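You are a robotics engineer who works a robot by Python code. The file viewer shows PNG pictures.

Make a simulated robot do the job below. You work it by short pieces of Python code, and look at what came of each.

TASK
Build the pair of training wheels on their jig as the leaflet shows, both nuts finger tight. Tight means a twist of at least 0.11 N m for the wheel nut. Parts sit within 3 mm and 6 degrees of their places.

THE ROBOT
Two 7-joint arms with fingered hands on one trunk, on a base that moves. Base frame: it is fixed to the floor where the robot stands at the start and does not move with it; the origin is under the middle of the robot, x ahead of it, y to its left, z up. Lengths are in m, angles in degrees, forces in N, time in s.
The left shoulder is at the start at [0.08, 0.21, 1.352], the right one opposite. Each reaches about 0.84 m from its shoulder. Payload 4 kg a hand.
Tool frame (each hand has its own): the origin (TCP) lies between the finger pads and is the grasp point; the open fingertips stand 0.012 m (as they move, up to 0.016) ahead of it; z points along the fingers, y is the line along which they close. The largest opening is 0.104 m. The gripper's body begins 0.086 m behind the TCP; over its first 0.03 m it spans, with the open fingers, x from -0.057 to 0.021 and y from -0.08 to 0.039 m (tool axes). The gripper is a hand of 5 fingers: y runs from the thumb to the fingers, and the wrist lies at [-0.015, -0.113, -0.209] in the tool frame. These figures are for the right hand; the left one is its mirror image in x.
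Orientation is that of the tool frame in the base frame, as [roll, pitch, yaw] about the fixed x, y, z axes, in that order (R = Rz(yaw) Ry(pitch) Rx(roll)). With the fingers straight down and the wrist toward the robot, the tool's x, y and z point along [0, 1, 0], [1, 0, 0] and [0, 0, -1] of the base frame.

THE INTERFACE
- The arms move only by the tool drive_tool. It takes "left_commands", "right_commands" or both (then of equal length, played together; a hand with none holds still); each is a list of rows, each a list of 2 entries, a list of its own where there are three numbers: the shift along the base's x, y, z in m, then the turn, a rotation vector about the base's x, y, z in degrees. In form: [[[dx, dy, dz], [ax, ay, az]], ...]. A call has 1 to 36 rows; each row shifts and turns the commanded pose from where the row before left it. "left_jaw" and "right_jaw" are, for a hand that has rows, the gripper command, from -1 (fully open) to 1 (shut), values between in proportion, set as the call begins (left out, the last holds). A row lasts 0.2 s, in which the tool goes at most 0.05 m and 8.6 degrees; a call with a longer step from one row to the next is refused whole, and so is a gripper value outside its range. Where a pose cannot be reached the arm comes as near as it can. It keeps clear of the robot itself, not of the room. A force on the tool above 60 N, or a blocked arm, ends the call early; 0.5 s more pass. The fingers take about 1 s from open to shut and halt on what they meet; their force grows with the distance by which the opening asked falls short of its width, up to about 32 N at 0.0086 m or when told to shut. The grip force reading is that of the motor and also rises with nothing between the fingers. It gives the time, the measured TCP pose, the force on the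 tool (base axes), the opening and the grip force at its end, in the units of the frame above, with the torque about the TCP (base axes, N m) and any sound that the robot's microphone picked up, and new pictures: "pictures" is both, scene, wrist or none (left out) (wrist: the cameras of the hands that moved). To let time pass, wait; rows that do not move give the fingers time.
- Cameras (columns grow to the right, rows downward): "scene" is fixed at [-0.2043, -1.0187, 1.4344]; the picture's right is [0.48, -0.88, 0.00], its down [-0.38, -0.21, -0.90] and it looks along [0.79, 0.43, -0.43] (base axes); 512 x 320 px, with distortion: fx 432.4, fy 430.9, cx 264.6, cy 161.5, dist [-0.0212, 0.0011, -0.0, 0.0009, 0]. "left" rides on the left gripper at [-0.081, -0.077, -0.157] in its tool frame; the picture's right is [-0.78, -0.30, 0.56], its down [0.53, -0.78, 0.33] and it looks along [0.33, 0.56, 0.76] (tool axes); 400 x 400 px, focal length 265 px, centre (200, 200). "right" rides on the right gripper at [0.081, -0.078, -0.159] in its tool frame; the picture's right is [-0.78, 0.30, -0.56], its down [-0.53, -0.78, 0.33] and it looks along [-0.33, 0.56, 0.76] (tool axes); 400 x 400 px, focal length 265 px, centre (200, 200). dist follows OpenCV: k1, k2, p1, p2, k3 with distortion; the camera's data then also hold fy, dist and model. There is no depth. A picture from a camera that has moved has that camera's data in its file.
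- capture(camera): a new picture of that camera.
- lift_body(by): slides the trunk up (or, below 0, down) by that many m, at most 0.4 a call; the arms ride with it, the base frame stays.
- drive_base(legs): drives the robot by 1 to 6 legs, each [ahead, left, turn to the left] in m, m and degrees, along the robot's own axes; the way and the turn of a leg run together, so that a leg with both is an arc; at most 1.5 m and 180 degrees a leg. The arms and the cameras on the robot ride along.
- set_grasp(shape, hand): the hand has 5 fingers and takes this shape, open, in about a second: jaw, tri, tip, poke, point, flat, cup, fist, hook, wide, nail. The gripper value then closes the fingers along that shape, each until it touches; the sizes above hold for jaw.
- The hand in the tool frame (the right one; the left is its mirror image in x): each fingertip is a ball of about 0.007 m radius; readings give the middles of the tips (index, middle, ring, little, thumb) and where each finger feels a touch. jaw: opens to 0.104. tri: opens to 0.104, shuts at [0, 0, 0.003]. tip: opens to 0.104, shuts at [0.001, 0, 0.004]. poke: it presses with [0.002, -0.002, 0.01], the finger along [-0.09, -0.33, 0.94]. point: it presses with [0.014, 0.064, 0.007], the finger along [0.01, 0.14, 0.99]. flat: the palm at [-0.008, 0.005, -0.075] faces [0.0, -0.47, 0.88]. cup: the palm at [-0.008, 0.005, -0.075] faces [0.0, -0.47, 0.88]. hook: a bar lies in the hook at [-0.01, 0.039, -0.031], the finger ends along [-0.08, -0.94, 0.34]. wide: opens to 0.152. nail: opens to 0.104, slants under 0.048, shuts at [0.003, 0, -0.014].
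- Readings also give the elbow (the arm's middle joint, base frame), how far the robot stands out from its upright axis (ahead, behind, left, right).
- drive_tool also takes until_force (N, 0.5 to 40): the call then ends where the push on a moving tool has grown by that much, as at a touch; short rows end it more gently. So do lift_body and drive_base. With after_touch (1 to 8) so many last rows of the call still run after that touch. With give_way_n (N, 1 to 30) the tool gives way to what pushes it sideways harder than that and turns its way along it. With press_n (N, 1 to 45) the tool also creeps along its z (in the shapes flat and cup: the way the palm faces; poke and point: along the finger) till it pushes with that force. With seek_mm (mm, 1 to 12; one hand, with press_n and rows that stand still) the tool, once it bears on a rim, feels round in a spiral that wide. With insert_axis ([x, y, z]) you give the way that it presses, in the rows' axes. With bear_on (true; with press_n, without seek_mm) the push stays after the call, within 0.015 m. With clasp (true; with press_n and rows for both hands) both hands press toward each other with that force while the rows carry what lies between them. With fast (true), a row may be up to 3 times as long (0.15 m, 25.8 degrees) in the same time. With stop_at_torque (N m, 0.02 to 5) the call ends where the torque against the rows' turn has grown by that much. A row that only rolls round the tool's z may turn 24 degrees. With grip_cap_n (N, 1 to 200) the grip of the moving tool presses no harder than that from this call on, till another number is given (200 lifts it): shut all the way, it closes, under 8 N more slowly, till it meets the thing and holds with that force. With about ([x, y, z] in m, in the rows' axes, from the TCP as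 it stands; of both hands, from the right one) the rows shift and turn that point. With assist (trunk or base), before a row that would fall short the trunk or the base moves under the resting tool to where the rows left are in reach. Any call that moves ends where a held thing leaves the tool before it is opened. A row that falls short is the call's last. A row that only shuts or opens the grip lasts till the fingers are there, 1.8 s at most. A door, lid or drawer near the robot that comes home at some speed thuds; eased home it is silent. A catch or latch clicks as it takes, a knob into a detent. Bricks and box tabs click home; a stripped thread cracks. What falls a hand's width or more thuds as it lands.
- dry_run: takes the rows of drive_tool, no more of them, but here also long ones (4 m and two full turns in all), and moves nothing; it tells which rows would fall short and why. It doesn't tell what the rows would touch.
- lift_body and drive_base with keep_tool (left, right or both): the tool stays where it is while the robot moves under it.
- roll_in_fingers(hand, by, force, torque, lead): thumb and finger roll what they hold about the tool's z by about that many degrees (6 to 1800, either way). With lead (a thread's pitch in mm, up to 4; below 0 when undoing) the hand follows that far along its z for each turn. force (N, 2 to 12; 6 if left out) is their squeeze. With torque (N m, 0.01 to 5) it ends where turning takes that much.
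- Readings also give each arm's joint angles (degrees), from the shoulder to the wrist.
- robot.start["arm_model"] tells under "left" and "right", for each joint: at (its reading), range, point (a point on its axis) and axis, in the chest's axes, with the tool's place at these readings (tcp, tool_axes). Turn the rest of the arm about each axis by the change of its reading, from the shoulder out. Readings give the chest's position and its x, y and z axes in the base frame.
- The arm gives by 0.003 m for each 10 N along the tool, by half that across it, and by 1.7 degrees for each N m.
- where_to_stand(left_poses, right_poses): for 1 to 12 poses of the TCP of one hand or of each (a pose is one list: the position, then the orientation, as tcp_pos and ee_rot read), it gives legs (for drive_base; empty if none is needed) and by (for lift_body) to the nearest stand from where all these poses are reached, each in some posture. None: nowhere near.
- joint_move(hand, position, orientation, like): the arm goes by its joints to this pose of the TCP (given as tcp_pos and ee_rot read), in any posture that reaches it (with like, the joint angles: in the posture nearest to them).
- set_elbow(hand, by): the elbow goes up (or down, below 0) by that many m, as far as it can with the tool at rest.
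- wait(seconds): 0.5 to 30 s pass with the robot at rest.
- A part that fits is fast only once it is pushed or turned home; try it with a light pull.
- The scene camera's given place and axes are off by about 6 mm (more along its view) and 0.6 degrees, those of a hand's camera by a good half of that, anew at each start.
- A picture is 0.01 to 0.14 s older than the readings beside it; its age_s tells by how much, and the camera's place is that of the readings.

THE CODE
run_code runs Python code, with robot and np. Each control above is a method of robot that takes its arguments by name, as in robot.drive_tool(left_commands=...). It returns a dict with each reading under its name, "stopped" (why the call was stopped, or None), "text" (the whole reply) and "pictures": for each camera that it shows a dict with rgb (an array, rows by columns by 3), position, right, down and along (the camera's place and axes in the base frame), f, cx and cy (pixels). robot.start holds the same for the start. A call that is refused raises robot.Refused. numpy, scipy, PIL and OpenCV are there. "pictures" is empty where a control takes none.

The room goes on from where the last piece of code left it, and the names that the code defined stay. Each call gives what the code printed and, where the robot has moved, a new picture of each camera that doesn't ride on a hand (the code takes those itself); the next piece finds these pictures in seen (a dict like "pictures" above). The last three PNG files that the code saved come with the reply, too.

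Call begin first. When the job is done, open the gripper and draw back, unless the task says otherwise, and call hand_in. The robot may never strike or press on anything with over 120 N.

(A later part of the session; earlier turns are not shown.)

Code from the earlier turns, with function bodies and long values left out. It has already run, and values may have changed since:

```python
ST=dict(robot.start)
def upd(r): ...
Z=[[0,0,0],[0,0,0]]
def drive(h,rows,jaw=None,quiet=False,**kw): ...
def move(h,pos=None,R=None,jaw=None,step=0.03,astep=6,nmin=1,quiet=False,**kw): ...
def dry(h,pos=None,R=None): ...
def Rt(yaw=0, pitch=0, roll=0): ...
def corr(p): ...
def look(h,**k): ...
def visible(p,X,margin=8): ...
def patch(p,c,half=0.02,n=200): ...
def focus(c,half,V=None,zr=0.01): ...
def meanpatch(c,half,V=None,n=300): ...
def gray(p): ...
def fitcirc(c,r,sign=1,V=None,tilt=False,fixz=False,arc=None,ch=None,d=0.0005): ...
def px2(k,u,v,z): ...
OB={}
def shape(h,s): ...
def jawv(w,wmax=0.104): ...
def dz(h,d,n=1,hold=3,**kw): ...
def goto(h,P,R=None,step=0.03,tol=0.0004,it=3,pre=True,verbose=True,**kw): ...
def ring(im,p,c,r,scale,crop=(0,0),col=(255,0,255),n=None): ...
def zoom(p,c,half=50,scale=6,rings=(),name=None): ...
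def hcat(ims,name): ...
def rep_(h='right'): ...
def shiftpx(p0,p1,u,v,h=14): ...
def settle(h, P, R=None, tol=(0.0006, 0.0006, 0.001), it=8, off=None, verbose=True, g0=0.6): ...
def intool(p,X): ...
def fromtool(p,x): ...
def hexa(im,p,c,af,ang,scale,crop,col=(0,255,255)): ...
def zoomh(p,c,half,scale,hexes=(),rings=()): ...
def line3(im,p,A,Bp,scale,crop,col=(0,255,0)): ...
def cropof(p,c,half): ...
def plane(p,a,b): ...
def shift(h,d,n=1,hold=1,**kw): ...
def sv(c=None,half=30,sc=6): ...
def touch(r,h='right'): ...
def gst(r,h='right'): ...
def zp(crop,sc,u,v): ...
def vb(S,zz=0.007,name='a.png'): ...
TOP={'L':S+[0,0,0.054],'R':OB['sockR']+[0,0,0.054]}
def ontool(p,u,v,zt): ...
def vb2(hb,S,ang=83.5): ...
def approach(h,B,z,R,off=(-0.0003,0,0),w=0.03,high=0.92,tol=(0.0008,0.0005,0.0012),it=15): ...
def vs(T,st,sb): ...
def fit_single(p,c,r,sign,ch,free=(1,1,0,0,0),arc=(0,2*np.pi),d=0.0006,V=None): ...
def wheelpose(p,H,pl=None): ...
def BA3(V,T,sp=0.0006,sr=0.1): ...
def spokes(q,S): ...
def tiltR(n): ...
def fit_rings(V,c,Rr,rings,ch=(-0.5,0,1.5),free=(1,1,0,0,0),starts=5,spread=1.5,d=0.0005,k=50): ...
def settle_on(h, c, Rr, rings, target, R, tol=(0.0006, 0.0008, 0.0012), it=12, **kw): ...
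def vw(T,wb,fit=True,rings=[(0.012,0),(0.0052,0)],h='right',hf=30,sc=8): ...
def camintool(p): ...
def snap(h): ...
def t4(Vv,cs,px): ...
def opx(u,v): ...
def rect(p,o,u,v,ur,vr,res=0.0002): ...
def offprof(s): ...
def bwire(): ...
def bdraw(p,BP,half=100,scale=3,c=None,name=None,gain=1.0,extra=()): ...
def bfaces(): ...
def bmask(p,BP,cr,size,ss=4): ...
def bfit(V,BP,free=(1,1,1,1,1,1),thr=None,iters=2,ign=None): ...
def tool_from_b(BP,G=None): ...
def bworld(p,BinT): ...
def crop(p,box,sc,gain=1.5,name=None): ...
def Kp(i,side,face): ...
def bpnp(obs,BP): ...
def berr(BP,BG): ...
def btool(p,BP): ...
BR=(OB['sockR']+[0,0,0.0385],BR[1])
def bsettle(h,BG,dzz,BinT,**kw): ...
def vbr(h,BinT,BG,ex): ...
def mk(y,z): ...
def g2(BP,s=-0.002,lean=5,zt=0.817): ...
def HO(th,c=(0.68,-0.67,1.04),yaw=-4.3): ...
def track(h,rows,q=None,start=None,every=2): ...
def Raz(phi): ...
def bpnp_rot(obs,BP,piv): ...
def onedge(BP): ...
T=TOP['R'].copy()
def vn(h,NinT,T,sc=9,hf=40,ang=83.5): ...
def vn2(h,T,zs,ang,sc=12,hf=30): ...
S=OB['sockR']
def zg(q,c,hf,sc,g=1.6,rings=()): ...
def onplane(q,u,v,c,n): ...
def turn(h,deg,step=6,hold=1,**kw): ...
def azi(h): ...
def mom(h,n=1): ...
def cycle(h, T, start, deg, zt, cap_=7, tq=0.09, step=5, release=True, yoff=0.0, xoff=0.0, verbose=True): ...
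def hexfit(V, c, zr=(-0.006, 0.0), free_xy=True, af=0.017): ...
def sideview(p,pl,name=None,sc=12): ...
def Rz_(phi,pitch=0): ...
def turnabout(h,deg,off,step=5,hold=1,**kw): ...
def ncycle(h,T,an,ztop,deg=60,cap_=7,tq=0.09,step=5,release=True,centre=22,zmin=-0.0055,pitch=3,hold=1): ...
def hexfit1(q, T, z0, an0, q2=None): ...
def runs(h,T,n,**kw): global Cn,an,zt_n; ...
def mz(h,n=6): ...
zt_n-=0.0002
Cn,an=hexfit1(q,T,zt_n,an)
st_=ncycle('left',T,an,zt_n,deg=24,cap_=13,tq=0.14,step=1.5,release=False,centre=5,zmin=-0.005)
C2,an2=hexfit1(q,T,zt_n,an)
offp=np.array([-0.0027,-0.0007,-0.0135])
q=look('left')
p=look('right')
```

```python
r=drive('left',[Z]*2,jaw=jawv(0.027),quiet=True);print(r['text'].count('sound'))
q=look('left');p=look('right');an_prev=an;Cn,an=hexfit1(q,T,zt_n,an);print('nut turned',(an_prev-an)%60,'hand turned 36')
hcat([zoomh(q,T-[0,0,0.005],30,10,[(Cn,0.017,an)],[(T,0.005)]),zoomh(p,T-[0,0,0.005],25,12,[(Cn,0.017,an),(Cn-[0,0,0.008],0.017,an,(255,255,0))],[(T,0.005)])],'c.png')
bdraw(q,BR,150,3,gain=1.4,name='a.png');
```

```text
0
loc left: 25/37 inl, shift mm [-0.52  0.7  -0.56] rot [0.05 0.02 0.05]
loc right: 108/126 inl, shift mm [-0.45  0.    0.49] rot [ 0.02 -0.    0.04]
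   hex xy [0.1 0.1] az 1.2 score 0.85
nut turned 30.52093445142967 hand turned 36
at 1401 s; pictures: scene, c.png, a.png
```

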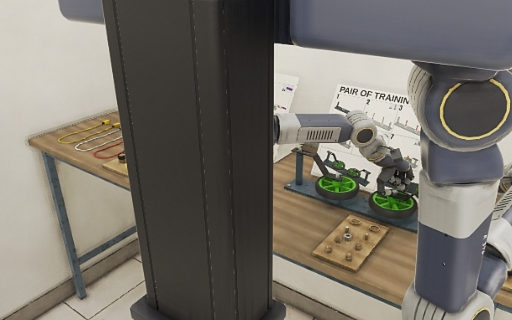

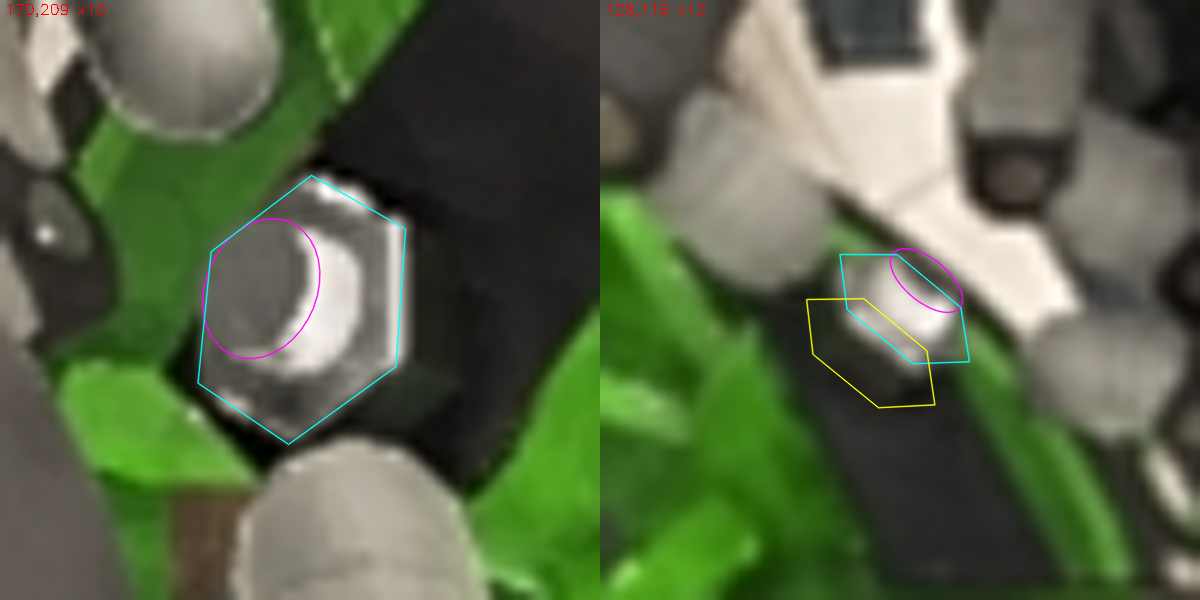

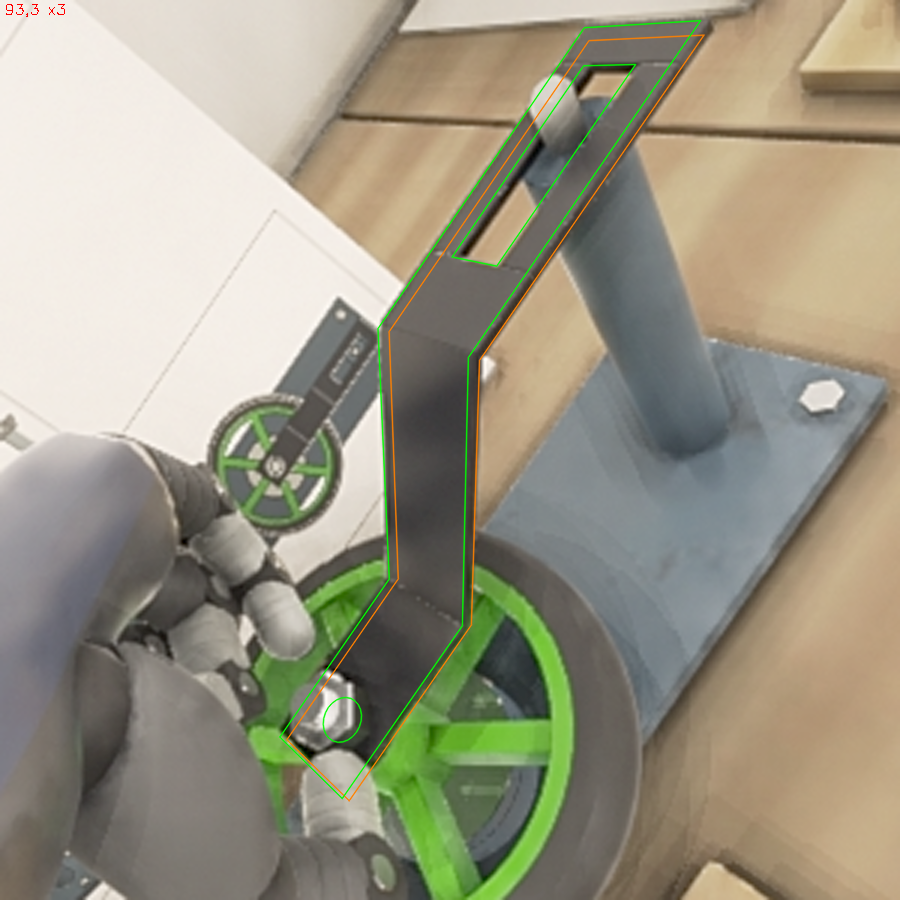

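```python
def tighten(h,T,an,cap_=14,goal=0.19,maxdeg=36,centre=15,stepdeg=3,zmin=-0.0048):
    m_=-1 if h=='left' else 1;off=np.array([0.0027*m_,-0.0007,-0.0135])
    st_=ncycle(h,T,an,zt_n,deg=3,cap_=cap_,tq=0.2,step=1.5,release=False,centre=centre,zmin=zmin)
    if st_: return st_
    a0=azi(h)+3;log=[]
    while a0-azi(h)<maxdeg:
        r=turnabout(h,-stepdeg,off,step=1,hold=1,stop_at_torque=0.15,quiet=True);v=[ST[h+'_moment'][2]]
        for i in range(2): r2=upd(robot.wait(seconds=0.5));v.append(ST[h+'_moment'][2])
        tp=np.array(ST[h+'_fingertips']);print('%.1f deg Mz %.3f'%(a0-azi(h),np.mean(v)),v,ST[h+'_mean force'],'x %.1f %.1f'%(tp[0,0]*1000,tp[4,0]*1000),ST[h+'_opening'],[l for l in r['text'].split('\n') if 'sound' in l or 'heard' in l])
        if np.mean(v)>goal or r['stopped'] or ST[h+'_opening']<0.009 or abs(tp[0,0]-off[0])>0.0045 or abs(tp[4,0]-off[0])>0.0045: break
    if ST[h+'_opening']>0.009: r=drive(h,[Z]*2,jaw=jawv(0.027),quiet=True)
    return r['stopped']
print(tighten('left',T,an))
q=look('left');p=look('right');an_prev=an;Cn,an=hexfit1(q,T,zt_n,an);print('nut turned',(an_prev-an+10)%60-10)
hcat([zoomh(q,T-[0,0,0.005],30,10,[(Cn,0.017,an)],[(T,0.005)]),zoomh(p,T-[0,0,0.005],50,6,[],[(T,0.005),(S+[0,0,0.025],0.0516)])],'c.png')
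```

```text
az 31 pinch-T [ 0.2 -0.1 -4.6] open 0.0114 tips [ -3.1  13.  -13.2] [ -3.6 -14.9 -15. ] F [-0.67, -0.27, 1.8] | turned 2.9 Mz 0.07 F [-0.2, 1.7, 4.1] open 0.0112 tips [ -3.1  13.  -13.2] [ -3.6 -14.9 -15. ]
5.9 deg Mz 0.087 [0.09, 0.07, 0.1] [-0.42, 1.26, 3.86] x -3.1 -3.6 0.0111 []
9.0 deg Mz 0.140 [0.12, 0.14, 0.16] [0.95, 2.29, 2.56] x -5.5 -3.2 0.0107 []
11.8 deg Mz 0.153 [0.15, 0.17, 0.14] [1.16, 2.03, 4.23] x -5.5 -3.2 0.0107 []
15.0 deg Mz 0.133 [0.14, 0.14, 0.12] [1.15, 2.16, 3.14] x -5.5 -4.0 0.0107 []
18.0 deg Mz 0.097 [0.17, 0.07, 0.05] [0.66, 2.51, 4.58] x -5.5 -4.0 0.0107 []
21.0 deg Mz 0.113 [0.1, 0.11, 0.13] [1.03, 1.77, 4.3] x -5.5 -4.9 0.011 []
24.1 deg Mz 0.113 [0.13, 0.1, 0.11] [-0.49, 3.07, 4.48] x -5.5 -4.6 0.0111 []
27.1 deg Mz 0.097 [0.09, 0.1, 0.1] [-0.45, 3.13, 4.47] x -5.5 -4.1 0.0111 []
30.0 deg Mz 0.080 [0.08, 0.06, 0.1] [0.48, 1.79, 3.78] x -5.5 -5.4 0.0111 []
33.4 deg Mz 0.083 [0.1, 0.06, 0.09] [0.4, -0.79, 3.34] x -2.4 -5.1 0.011 []
36.0 deg Mz 0.160 [0.13, 0.18, 0.17] [2.48, -2.72, 2.98] x -2.7 -5.1 0.0115 []
39.0 deg Mz 0.147 [0.17, 0.11, 0.16] [1.58, -3.24, 1.78] x -2.7 -5.1 0.0111 []
None
loc left: 60/96 inl, shift mm [-0.34  0.59 -0.51] rot [0.05 0.06 0.02]
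loc right: 91/105 inl, shift mm [-0.36 -0.02  0.41] rot [-0.   -0.02  0.05]
   hex xy [-0.1  0.4] az -6.5 score 0.78
nut turned 7.736755931368105
at 1435 s; pictures: scene, c.png
```

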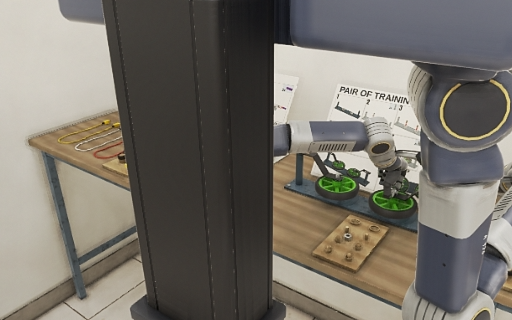

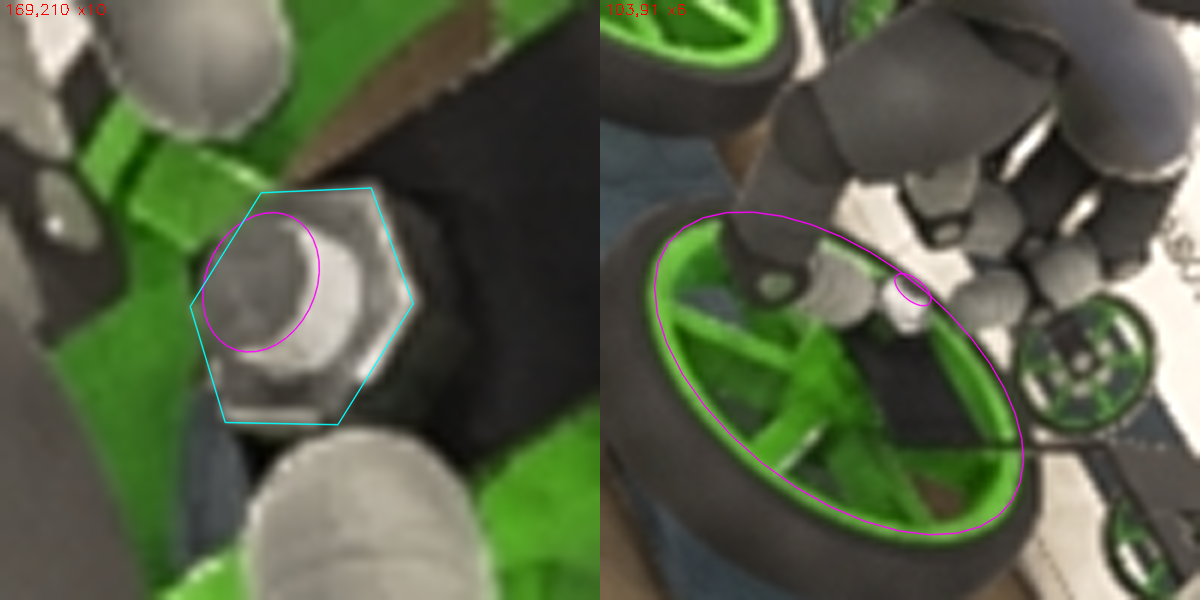

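```python
print(tighten('left',T,an,cap_=20,goal=0.2,maxdeg=17,centre=10,zmin=-0.0046))
q=look('left');p=look('right');an_prev=an;Cn,an=hexfit1(q,T,zt_n,an);print('nut turned',(an_prev-an+10)%60-10)
hcat([zoomh(q,T-[0,0,0.005],30,10,[(Cn,0.017,an)],[(T,0.005)]),zoomh(p,T-[0,0,0.005],50,6,[],[(T,0.005),(S+[0,0,0.025],0.0516)])],'c.png')
```

```text
az 24 pinch-T [ 0.1  0.3 -4.3] open 0.0095 tips [ -3.5  11.7 -13.3] [ -2.8 -15.5 -15.2] F [-0.5, 0.32, 1.52] | turned 2.7 Mz 0.10 F [-0.1, 0.6, 2.6] open 0.0094 tips [ -3.5  11.7 -13.3] [ -4.  -15.1 -14.5]
5.9 deg Mz 0.167 [0.17, 0.17, 0.16] [1.72, 0.82, 2.09] x -3.5 -4.0 0.0094 []
9.2 deg Mz 0.137 [0.18, 0.16, 0.07] [-0.37, -0.73, 2.05] x -2.5 -4.0 0.0087 []
None
loc left: 89/168 inl, shift mm [-0.62  0.05  0.57] rot [ 0.06  0.   -0.1 ]
loc right: 90/100 inl, shift mm [0.1  0.08 0.28] rot [ 0.06 -0.02  0.04]
   hex xy [0.7 0. ] az -15.8 score 0.57
nut turned 9.260603629185628
at 1446 s; pictures: scene, c.png
```

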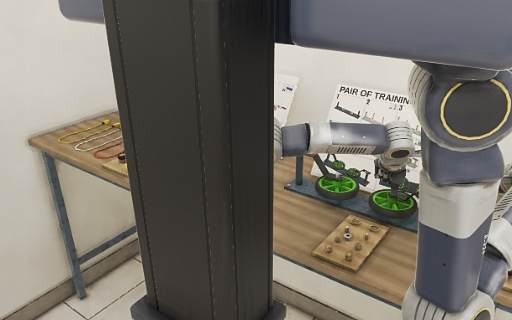

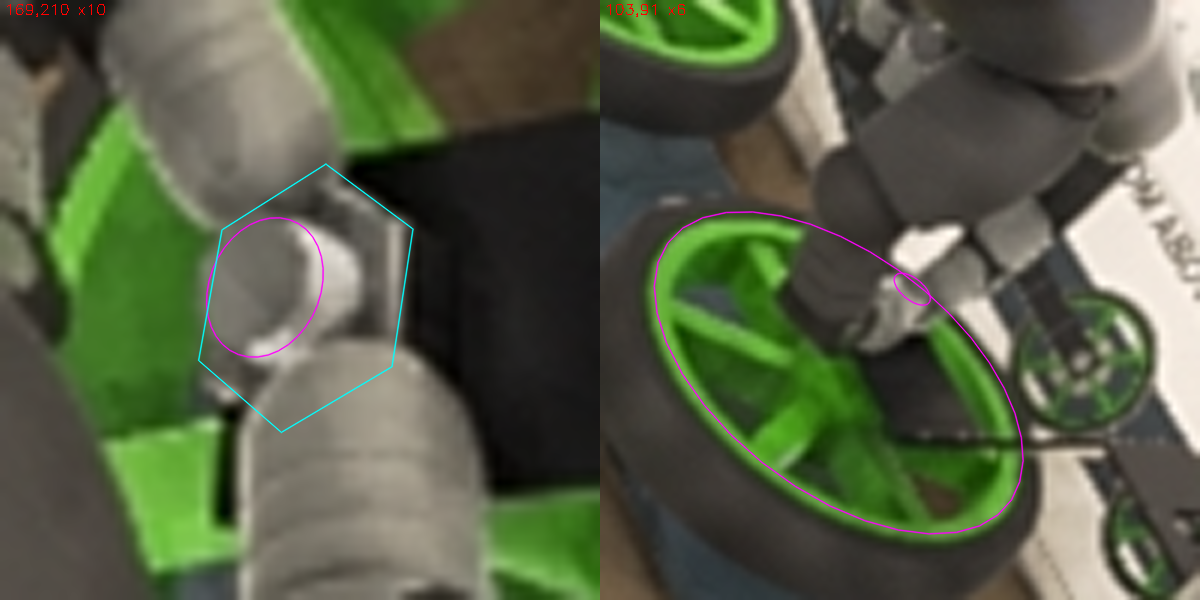

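```python
for k in range(3):
    r=turnabout('left',-2.5,offp,step=1,hold=1,stop_at_torque=0.2,quiet=True);m=mz('left',2);print(azi('left'),r['stopped'])
    if m>0.2 or r['stopped'] or ST['left_opening']<0.007 or abs(ST['left_fingertips'][0][0]+0.0027)>0.004: break
if ST['left_opening']>0.007: r=drive('left',[Z]*2,jaw=jawv(0.027),quiet=True)
q=look('left');p=look('right');Cn,an=hexfit1(q,T,zt_n,an);print('nut turned',(an_prev-an+10)%60-10)
hcat([zoomh(q,T-[0,0,0.005],30,10,[(Cn,0.017,an)],[(T,0.005)]),zoomh(p,T-[0,0,0.005],50,6,[],[(T,0.005),(S+[0,0,0.025],0.0516)])],'c.png')
```

```text
M mean [-0.03   0.03   0.155] Mz [0.14 0.17] F [ 1.06 -1.    2.14] open 0.0087 grip 20.0 [-0.0025, 0.0119, -0.0119] [-0.004, -0.0151, -0.0145]
12.294759224747027 None
  M mean [-0.015  0.045  0.205] Mz [0.2  0.21] F [ 2.03 -0.25  2.68] open 0.0088 grip 20.0 [-0.0025, 0.0119, -0.0119] [-0.004, -0.0151, -0.0145]
10.21467238046337 None
loc left: 94/150 inl, shift mm [-0.71 -0.2  -0.34] rot [ 0.04  0.05 -0.02]
loc right: 80/93 inl, shift mm [0.06 0.27 0.14] rot [ 0.03 -0.05  0.03]
   hex xy [-0.1  0.4] az -13.9 score 0.81
nut turned 7.363700618117978
at 1451 s; pictures: scene, c.png
```

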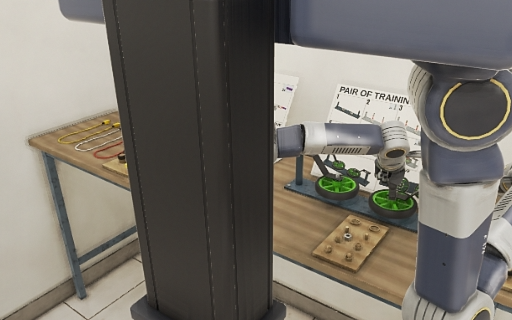

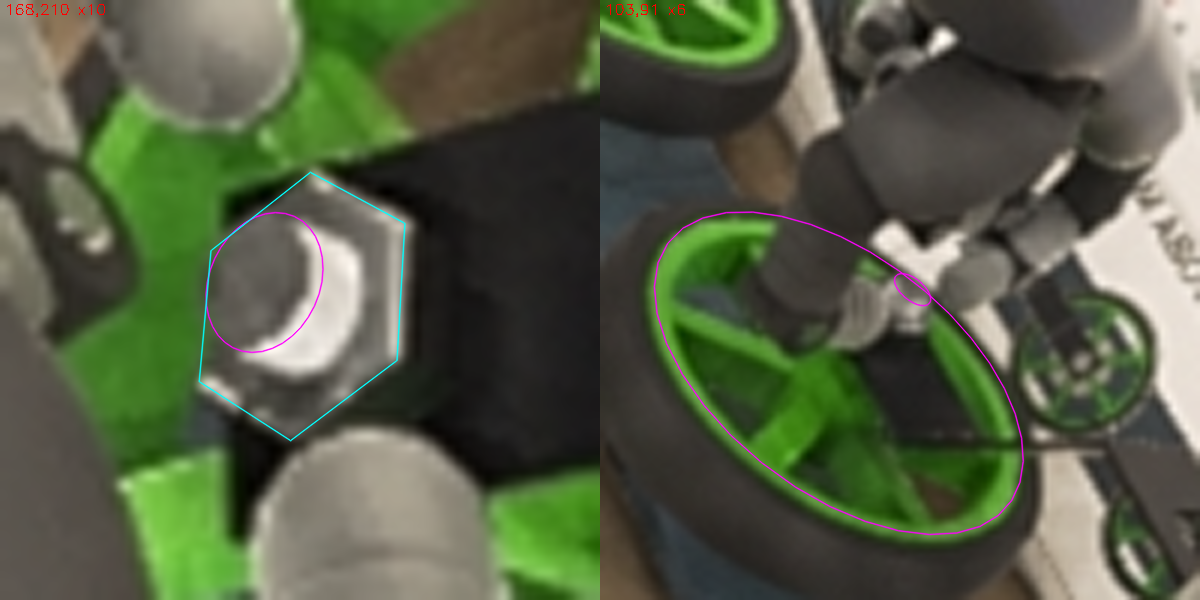

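```python
r=dz('left',0.04,5,hold=0,quiet=True);r=dz('left',0.06,3,hold=0,quiet=True)
Vr=[look('left')]
move('left',[0.72,-0.62,1.04],Rt(-20,0),quiet=True);move('left',[0.68,-0.53,1.08],Rt(-25,0),quiet=True);Vr.append(look('left'));Vr.append(look('right'))
move('right',[0.66,-0.98,1.06],Rt(10,0),quiet=True)
r=upd(robot.drive_base(legs=[[0,0.13,0]]));print(r['stopped'],ST['robot x, y, heading'])
r=shape('right','nail');r=drive('right',[Z]*4,jaw=jawv(0.027),grip_cap_n=6,quiet=True);print(ST['right_opening'],ST['right_fingertips'])
N=OB['nutL'].copy()
move('left',[0.60,-0.52,0.96],Rt(-50,10),quiet=True)
move('right',[N[0],N[1]-0.03,0.95],Rt(0),quiet=True);Vn=[look('right')]
move('right',[N[0],N[1],0.86],Rt(0),quiet=True);Vn.append(look('right'));Vn.append(look('left'))
print(ST['right_joint angles'],ST['left_joint angles'])
Cn,an=hexfit(Vn,N,zr=(-0.002,0.001))
hcat([zoomh(q,N,40,7,[(Cn,0.017,an)]) for q in Vn],'a.png')
hcat([bdraw(q,BR,100,3,gain=1.4) for q in Vr],'b.png')
```

```text
loc left: 171/225 inl, shift mm [ 0.29  0.32 -0.71] rot [ 0.09  0.05 -0.02]
loc left: 216/250 inl, shift mm [-0.72  0.22  0.64] rot [ 0.03 -0.03 -0.09]
loc right: 140/169 inl, shift mm [ 0.16 -0.08  0.67] rot [-0.01 -0.14 -0.08]
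None [0.2525, -0.6316, -4.2]
0.0276 [[0.0017, 0.0205, -0.0139], [-0.0083, -0.0041, -0.0481], [-0.0252, -0.007, -0.0551], [-0.0362, -0.0082, -0.0618], [0.0017, -0.0219, -0.0152]]
loc right: 230/254 inl, shift mm [ 0.52  0.43 -0.54] rot [0.07 0.02 0.08]
loc right: 147/165 inl, shift mm [ 0.19  0.81 -0.17] rot [0.03 0.01 0.04]
loc left: 152/160 inl, shift mm [ 0.46  0.09 -0.01] rot [-0.02 -0.01  0.09]
[43.2, -11.2, -58.9, 105.1, -20.1, -63.6, 17.3] [78.2, -18.9, -50.8, 125.2, 32.8, -102.9, -71.5]
hex [-0.07  0.03  0.02] corner az 28.5 score 0.78
at 1470 s; pictures: scene, a.png, b.png
```

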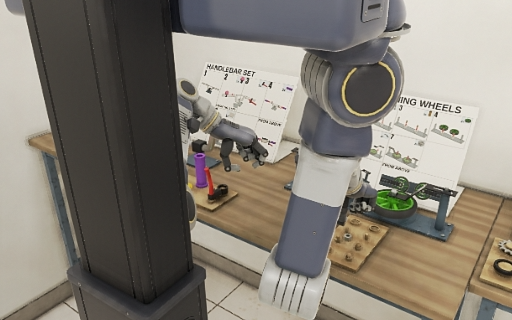

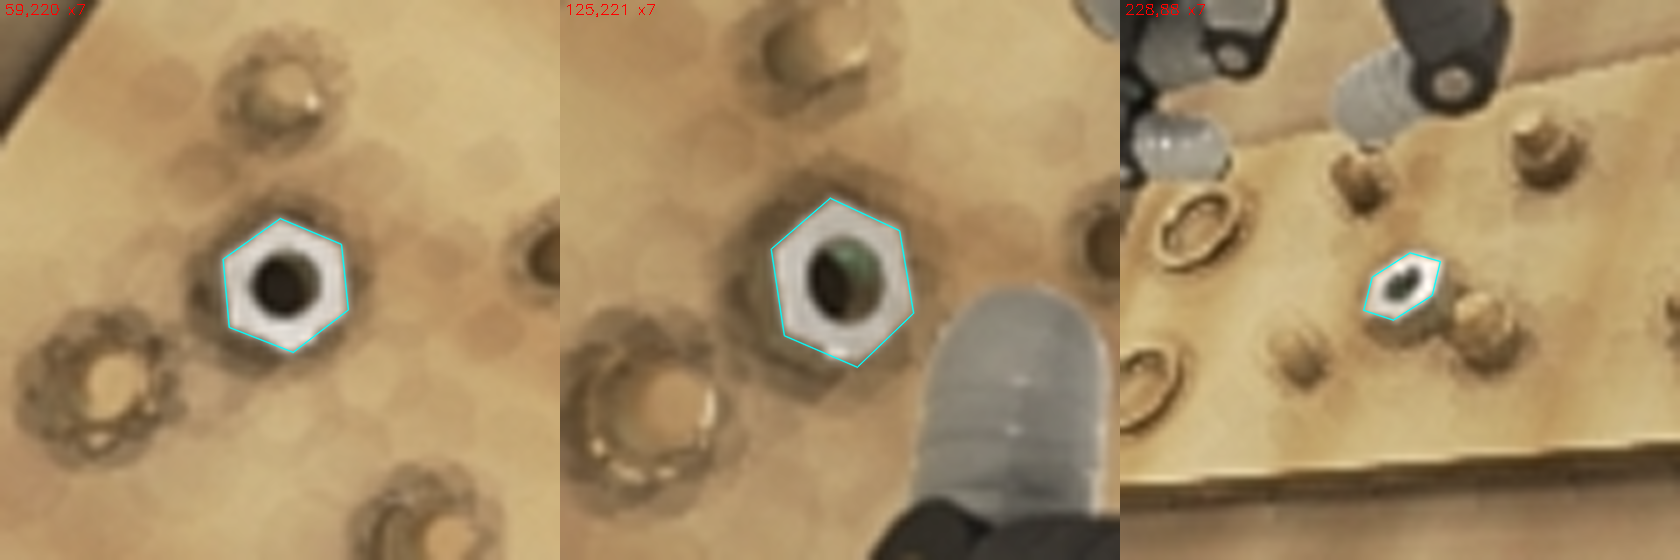

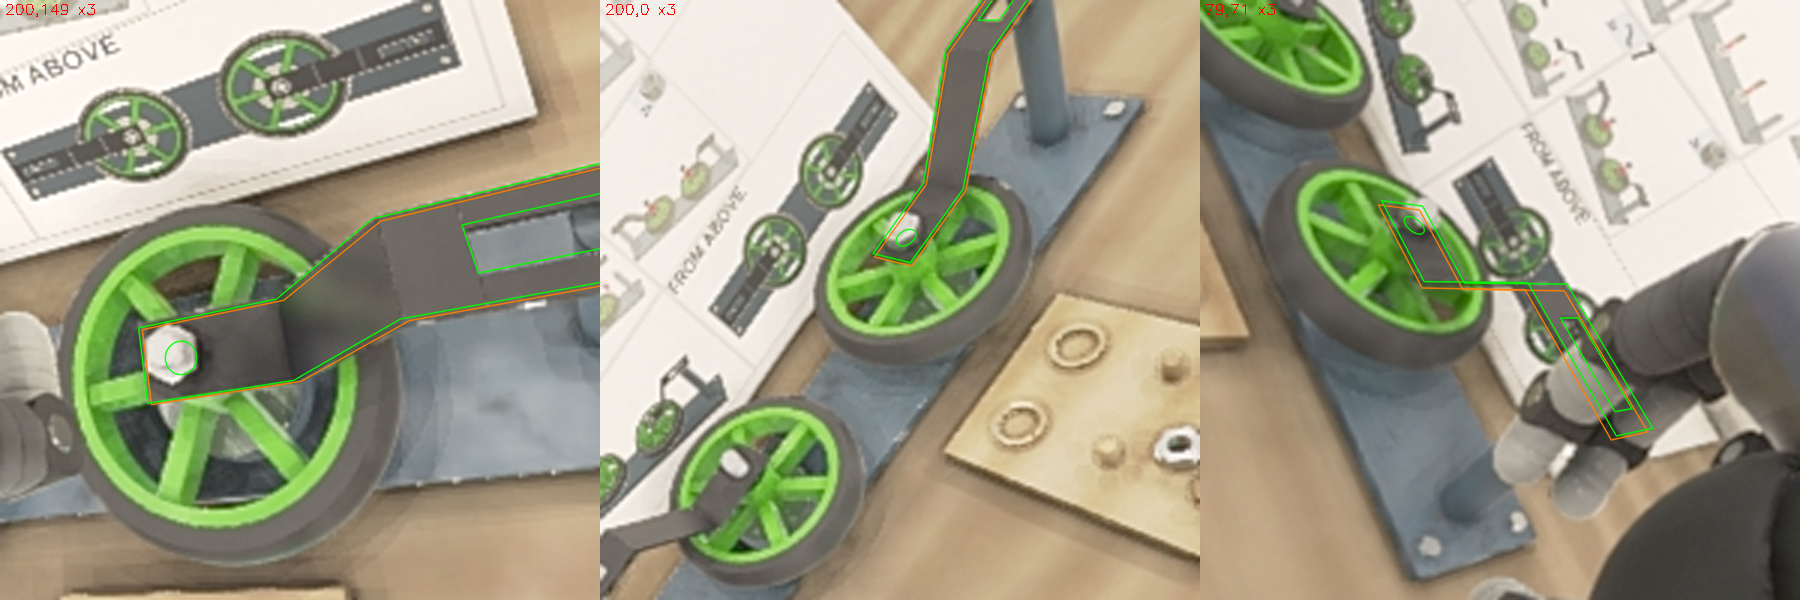

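```python
offR=np.array([0.0025,-0.0005,-0.0142]);Rg=Rz_(-1.5,2);Nq=Cn+[0,-0.0013,0]
r=drive('right',[Z]*3,jaw=jawv(0.0235),quiet=True);print(ST['right_opening'],ST['right_fingertips'])
move('right',Nq+[0,0,0.022]-Rg.apply(offR),Rg,step=0.01,quiet=True)
p=settle('right',Nq+[0,0,0.018],Rg,tol=(0.0005,0.0005,0.0015),off=offR)
r=drive('right',[[[0,0,-0.002],[0,0,0]]]*8+[Z]*3,until_force=2);gst(r)
p=look('right');pl=look('left');print((fromtool(p,offR)-Cn)*1000)
hcat([zoomh(p,N,50,8,[(Cn,0.017,an)]),zoomh(pl,N,33,12.12,[(Cn,0.017,an)])],'a.png')
```

```text
0.0223 [[0.0031, 0.0194, -0.0137], [-0.0094, -0.0035, -0.0463], [-0.0252, -0.007, -0.0551], [-0.0362, -0.0082, -0.0618], [0.002, -0.0187, -0.0153]]
settle right [ 0.6595 -0.7695  0.8223] [0.  0.2 0.1] loc [[0.2, 1.4, -2.9], [-0.4, -0.9, 0.1], [-0.3, -0.1, 0.1]]
right t=1476.0 pos [ 0.6592 -0.7687  0.8061] rot [177.9, 0.0, 88.4] F [-0.9, 0.0, 0.0] M [-0.01, 0.02, 0.01] open 0.0226 grip 0.1
   > left_mean force: [-0.08, 0.01, 0.28]
   > right_mean force: [-0.22, -0.05, 0.07]
   > right joints allow a turn about the tool's z of: [100.0, -220.0]
  t 1476.0 open 0.0226 grip 0.1 tips [0.0031, 0.0194, -0.0137] [0.002, -0.0187, -0.0153] [] ['right_mean force: [-0.22, -0.05, 0.07]']
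loc right: 62/79 inl, shift mm [-0.08 -0.15 -0.01] rot [-0.02  0.01 -0.05]
loc left: 145/159 inl, shift mm [ 0.5  -0.05 -0.01] rot [-0.02 -0.    0.08]
[ 0.5775 -1.1754  2.7881]
at 1476 s; pictures: scene, a.png
```

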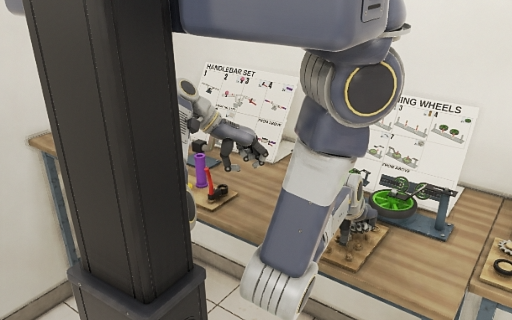

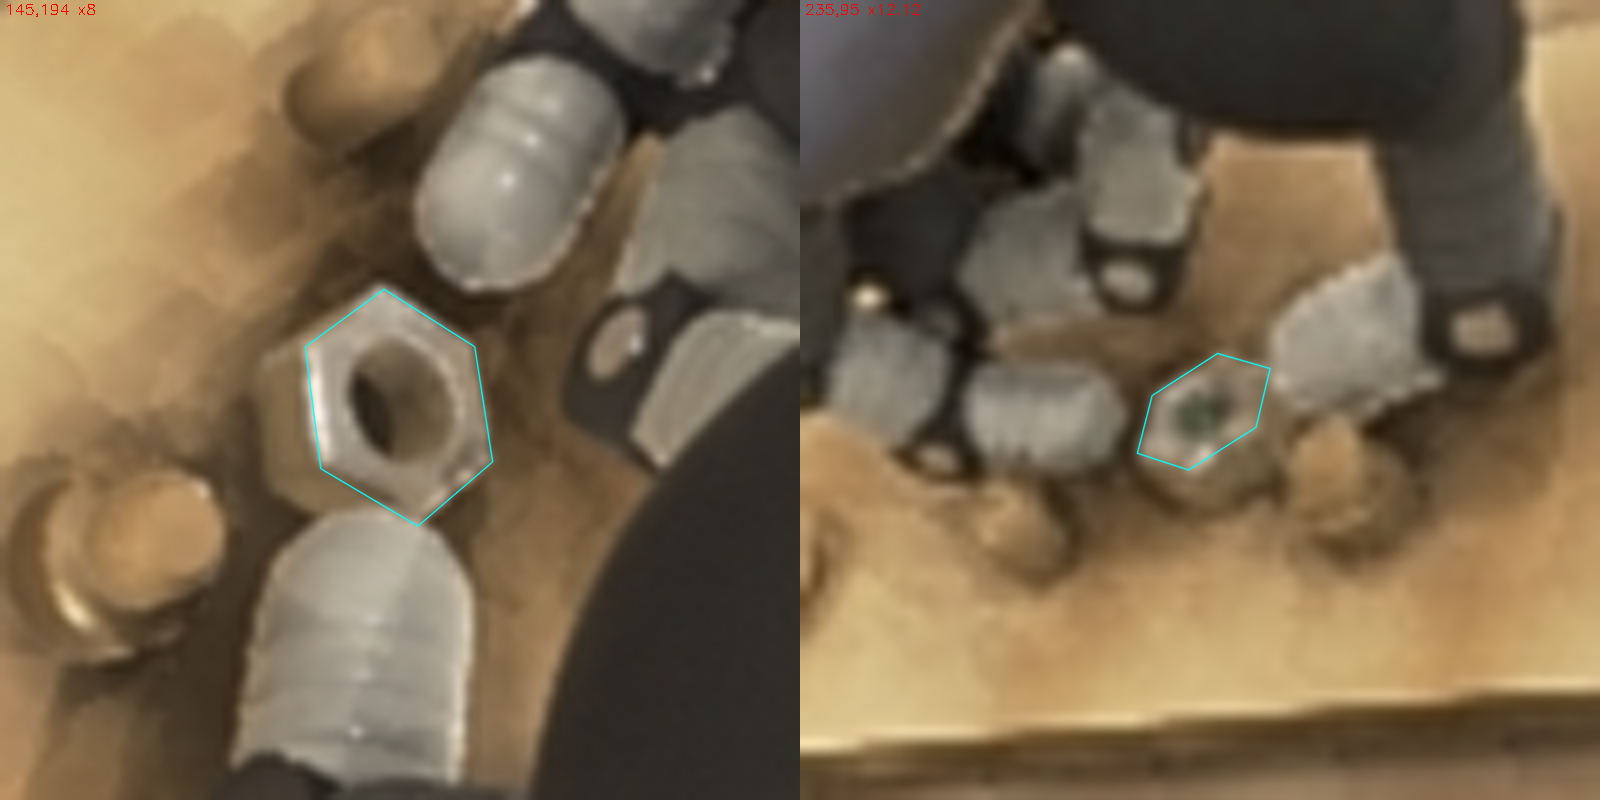

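```python
r=shift('right',[-0.0003,0.001,-0.001],1,hold=1,quiet=True)
r=drive('right',[Z]*6,press_n=3);gst(r)
p=look('right');print((fromtool(p,offR)-Cn)*1000)
r=drive('right',[Z]*4,jaw=1,grip_cap_n=6,press_n=3);gst(r)
p=look('right');im0=zoomh(p,N,35,8,[(Cn,0.017,an)]);NinT=intool(p,Cn);print(NinT)
if not r['stopped'] and ST['right_opening']>0.009:
    r=dz('right',0.032,5,hold=2);gst(r)
p=look('right');pl=look('left');Nn=fromtool(p,NinT)
hcat([im0,zoomh(p,Nn,35,8,[(Nn,0.017,an)]),zoomh(pl,Nn,28,10,[(Nn,0.017,an)])],'a.png')
```

```text
right t=1477.9 pos [ 0.6593 -0.7692  0.8021] rot [177.9, -0.1, 88.4] F [-1.0, 0.3, 3.8] M [0.02, 0.05, 0.02] open 0.0231 grip 0.0
   > left_mean force: [0.07, 0.23, -0.2]
   > right_mean force: [0.0, 0.09, 1.21]
   > right_touch: [[0.0059, 0.0151, -0.0062], -, -, -, [0.0007, -0.0208, -0.0081]]
   > right joints allow a turn about the tool's z of: [100.0, -220.0]
  t 1477.9 open 0.0231 grip 0.0 tips [0.0019, 0.0197, -0.0134] [0.0028, -0.0187, -0.0151] ['right_touch: [[0.0059, 0.0151, -0.0062], -, -, -, [0.0007, -0.0208, -0.0081]]'] ['right_mean force: [0.0, 0.09, 1.21]']
loc right: 62/79 inl, shift mm [ 1.05 -0.76  0.43] rot [ 0.03 -0.07 -0.01]
[-0.1166 -0.4575 -2.1769]
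right t=1479.2 pos [ 0.6592 -0.769   0.8019] rot [177.9, 0.0, 88.4] F [0.2, -1.0, 1.8] M [0.0, 0.0, -0.01] open 0.0135 grip 6.0
   > left_mean force: [0.2, 0.3, -0.03]
   > right_mean force: [-0.64, 0.02, 2.26]
   > right_touch: [[0.0032, 0.0078, -0.0109], -, -, -, [0.0013, -0.0087, -0.0122]]
   > right joints allow a turn about the tool's z of: [100.0, -220.0]
  t 1479.2 open 0.0135 grip 6.0 tips [0.0043, 0.0129, -0.0137] [0.0032, -0.0152, -0.0158] ['right_touch: [[0.0032, 0.0078, -0.0109], -, -, -, [0.0013, -0.0087, -0.0122]]'] ['right_mean force: [-0.64, 0.02, 2.26]']
loc right: 47/61 inl, shift mm [ 0.37 -0.4   0.29] rot [-0.02 -0.07 -0.02]
[ 0.0025  0.0004 -0.0167]
right t=1480.8 pos [ 0.66   -0.7687  0.8331] rot [177.9, 0.0, 88.4] F [0.8, -0.1, -0.1] M [-0.01, 0.01, 0.02] open 0.0127 grip 5.6
   > left_mean force: [-0.28, 0.29, -0.17]
   > right_mean force: [-0.14, -0.1, 0.58]
   > right_touch: [[0.0019, 0.0073, -0.0124], -, -, -, [0.0024, -0.0089, -0.0134]]
   > right joints allow a turn about the tool's z of: [100.0, -220.0]
  t 1480.8 open 0.0127 grip 5.6 tips [0.0029, 0.0137, -0.0132] [0.0017, -0.0147, -0.0154] ['right_touch: [[0.0019, 0.0073, -0.0124], -, -, -, [0.0024, -0.0089, -0.0134]]'] ['right_mean force: [-0.14, -0.1, 0.58]']
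loc right: 131/143 inl, shift mm [-0.04  0.53  0.69] rot [-0.01 -0.11  0.04]
loc left: 150/163 inl, shift mm [0.3  0.18 0.03] rot [-0.02 -0.01  0.08]
at 1481 s; pictures: scene, a.png
```

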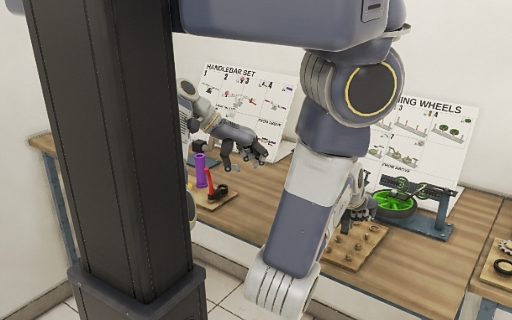

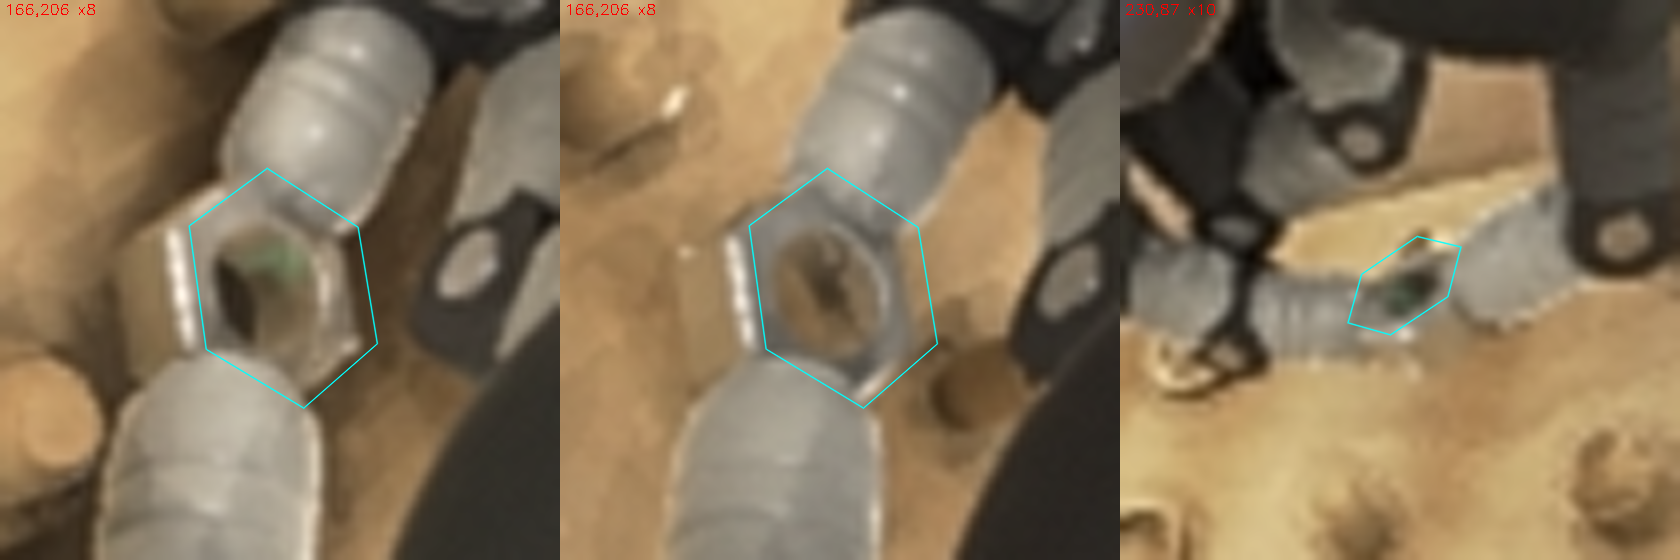

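```python
T=TOP['L'].copy();S=OB['sockL'];Rg=Rz_(-6.5,2)
r=dz('right',0.08,5,hold=0,quiet=True)
move('left',[0.68,-0.44,1.0],Rt(-45,10),quiet=True)
r=move('right',T+[-0.02,-0.01,0.05]-Rg.apply(NinT),Rg,step=0.02,quiet=True);r=move('right',T+[0,0,0.028]-Rg.apply(NinT),Rg,step=0.01);gst(r);print(ST['right_joint angles'])
d=dry('left',[0.72,-0.46,0.97],Rt(-45,18))
if 'every row' in d['text']: move('left',[0.72,-0.46,0.97],Rt(-45,18),quiet=True)
p=look('right');pl=look('left');Nn=fromtool(p,NinT);an=an-5
hcat([zg(p,Nn,30,14,1.3),zg(pl,Nn-[0,0,0.01],30,14,1.3,[(T,0.005)])],'a.png')
hcat([crop(p,(0,0,400,400),2,gain=1.2),crop(pl,(0,0,400,400),2,gain=1.2)],'b.png')
```

```text
right t=1488.2 pos [ 0.8464 -0.6709  0.8931] rot [178.1, -0.2, 83.1] F [0.2, 0.3, -0.4] M [0.0, -0.01, -0.02] open 0.0125 grip 6.2
   > right_touch: [[0.0022, 0.0077, -0.0112], -, -, -, [0.0026, -0.0088, -0.0144]]
   > right joints allow a turn about the tool's z of: [70.0, -110.0]
  t 1488.2 open 0.0125 grip 6.2 tips [0.0031, 0.0135, -0.0144] [0.0029, -0.0152, -0.0146] ['right_touch: [[0.0022, 0.0077, -0.0112], -, -, -, [0.0026, -0.0088, -0.0144]]'] []
[0.4, 43.0, -53.9, 64.3, 2.8, -67.6, 54.6]
every row is in reach
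left fingertips at the last pose, as now bent (base frame): [[0.729, -0.474, 0.989], [0.716, -0.44, 1.015], [0.725, -0.426, 1.021], [0.732, -0.417, 1.027], [0.703, -0.441, 0.978]]
loc right: 72/99 inl, shift mm [-0.18 -0.29  0.05] rot [ 0.05 -0.01 -0.05]
loc left: 103/116 inl, shift mm [ 0.81 -0.55 -0.69] rot [0.   0.07 0.02]
at 1489 s; pictures: scene, a.png, b.png
```

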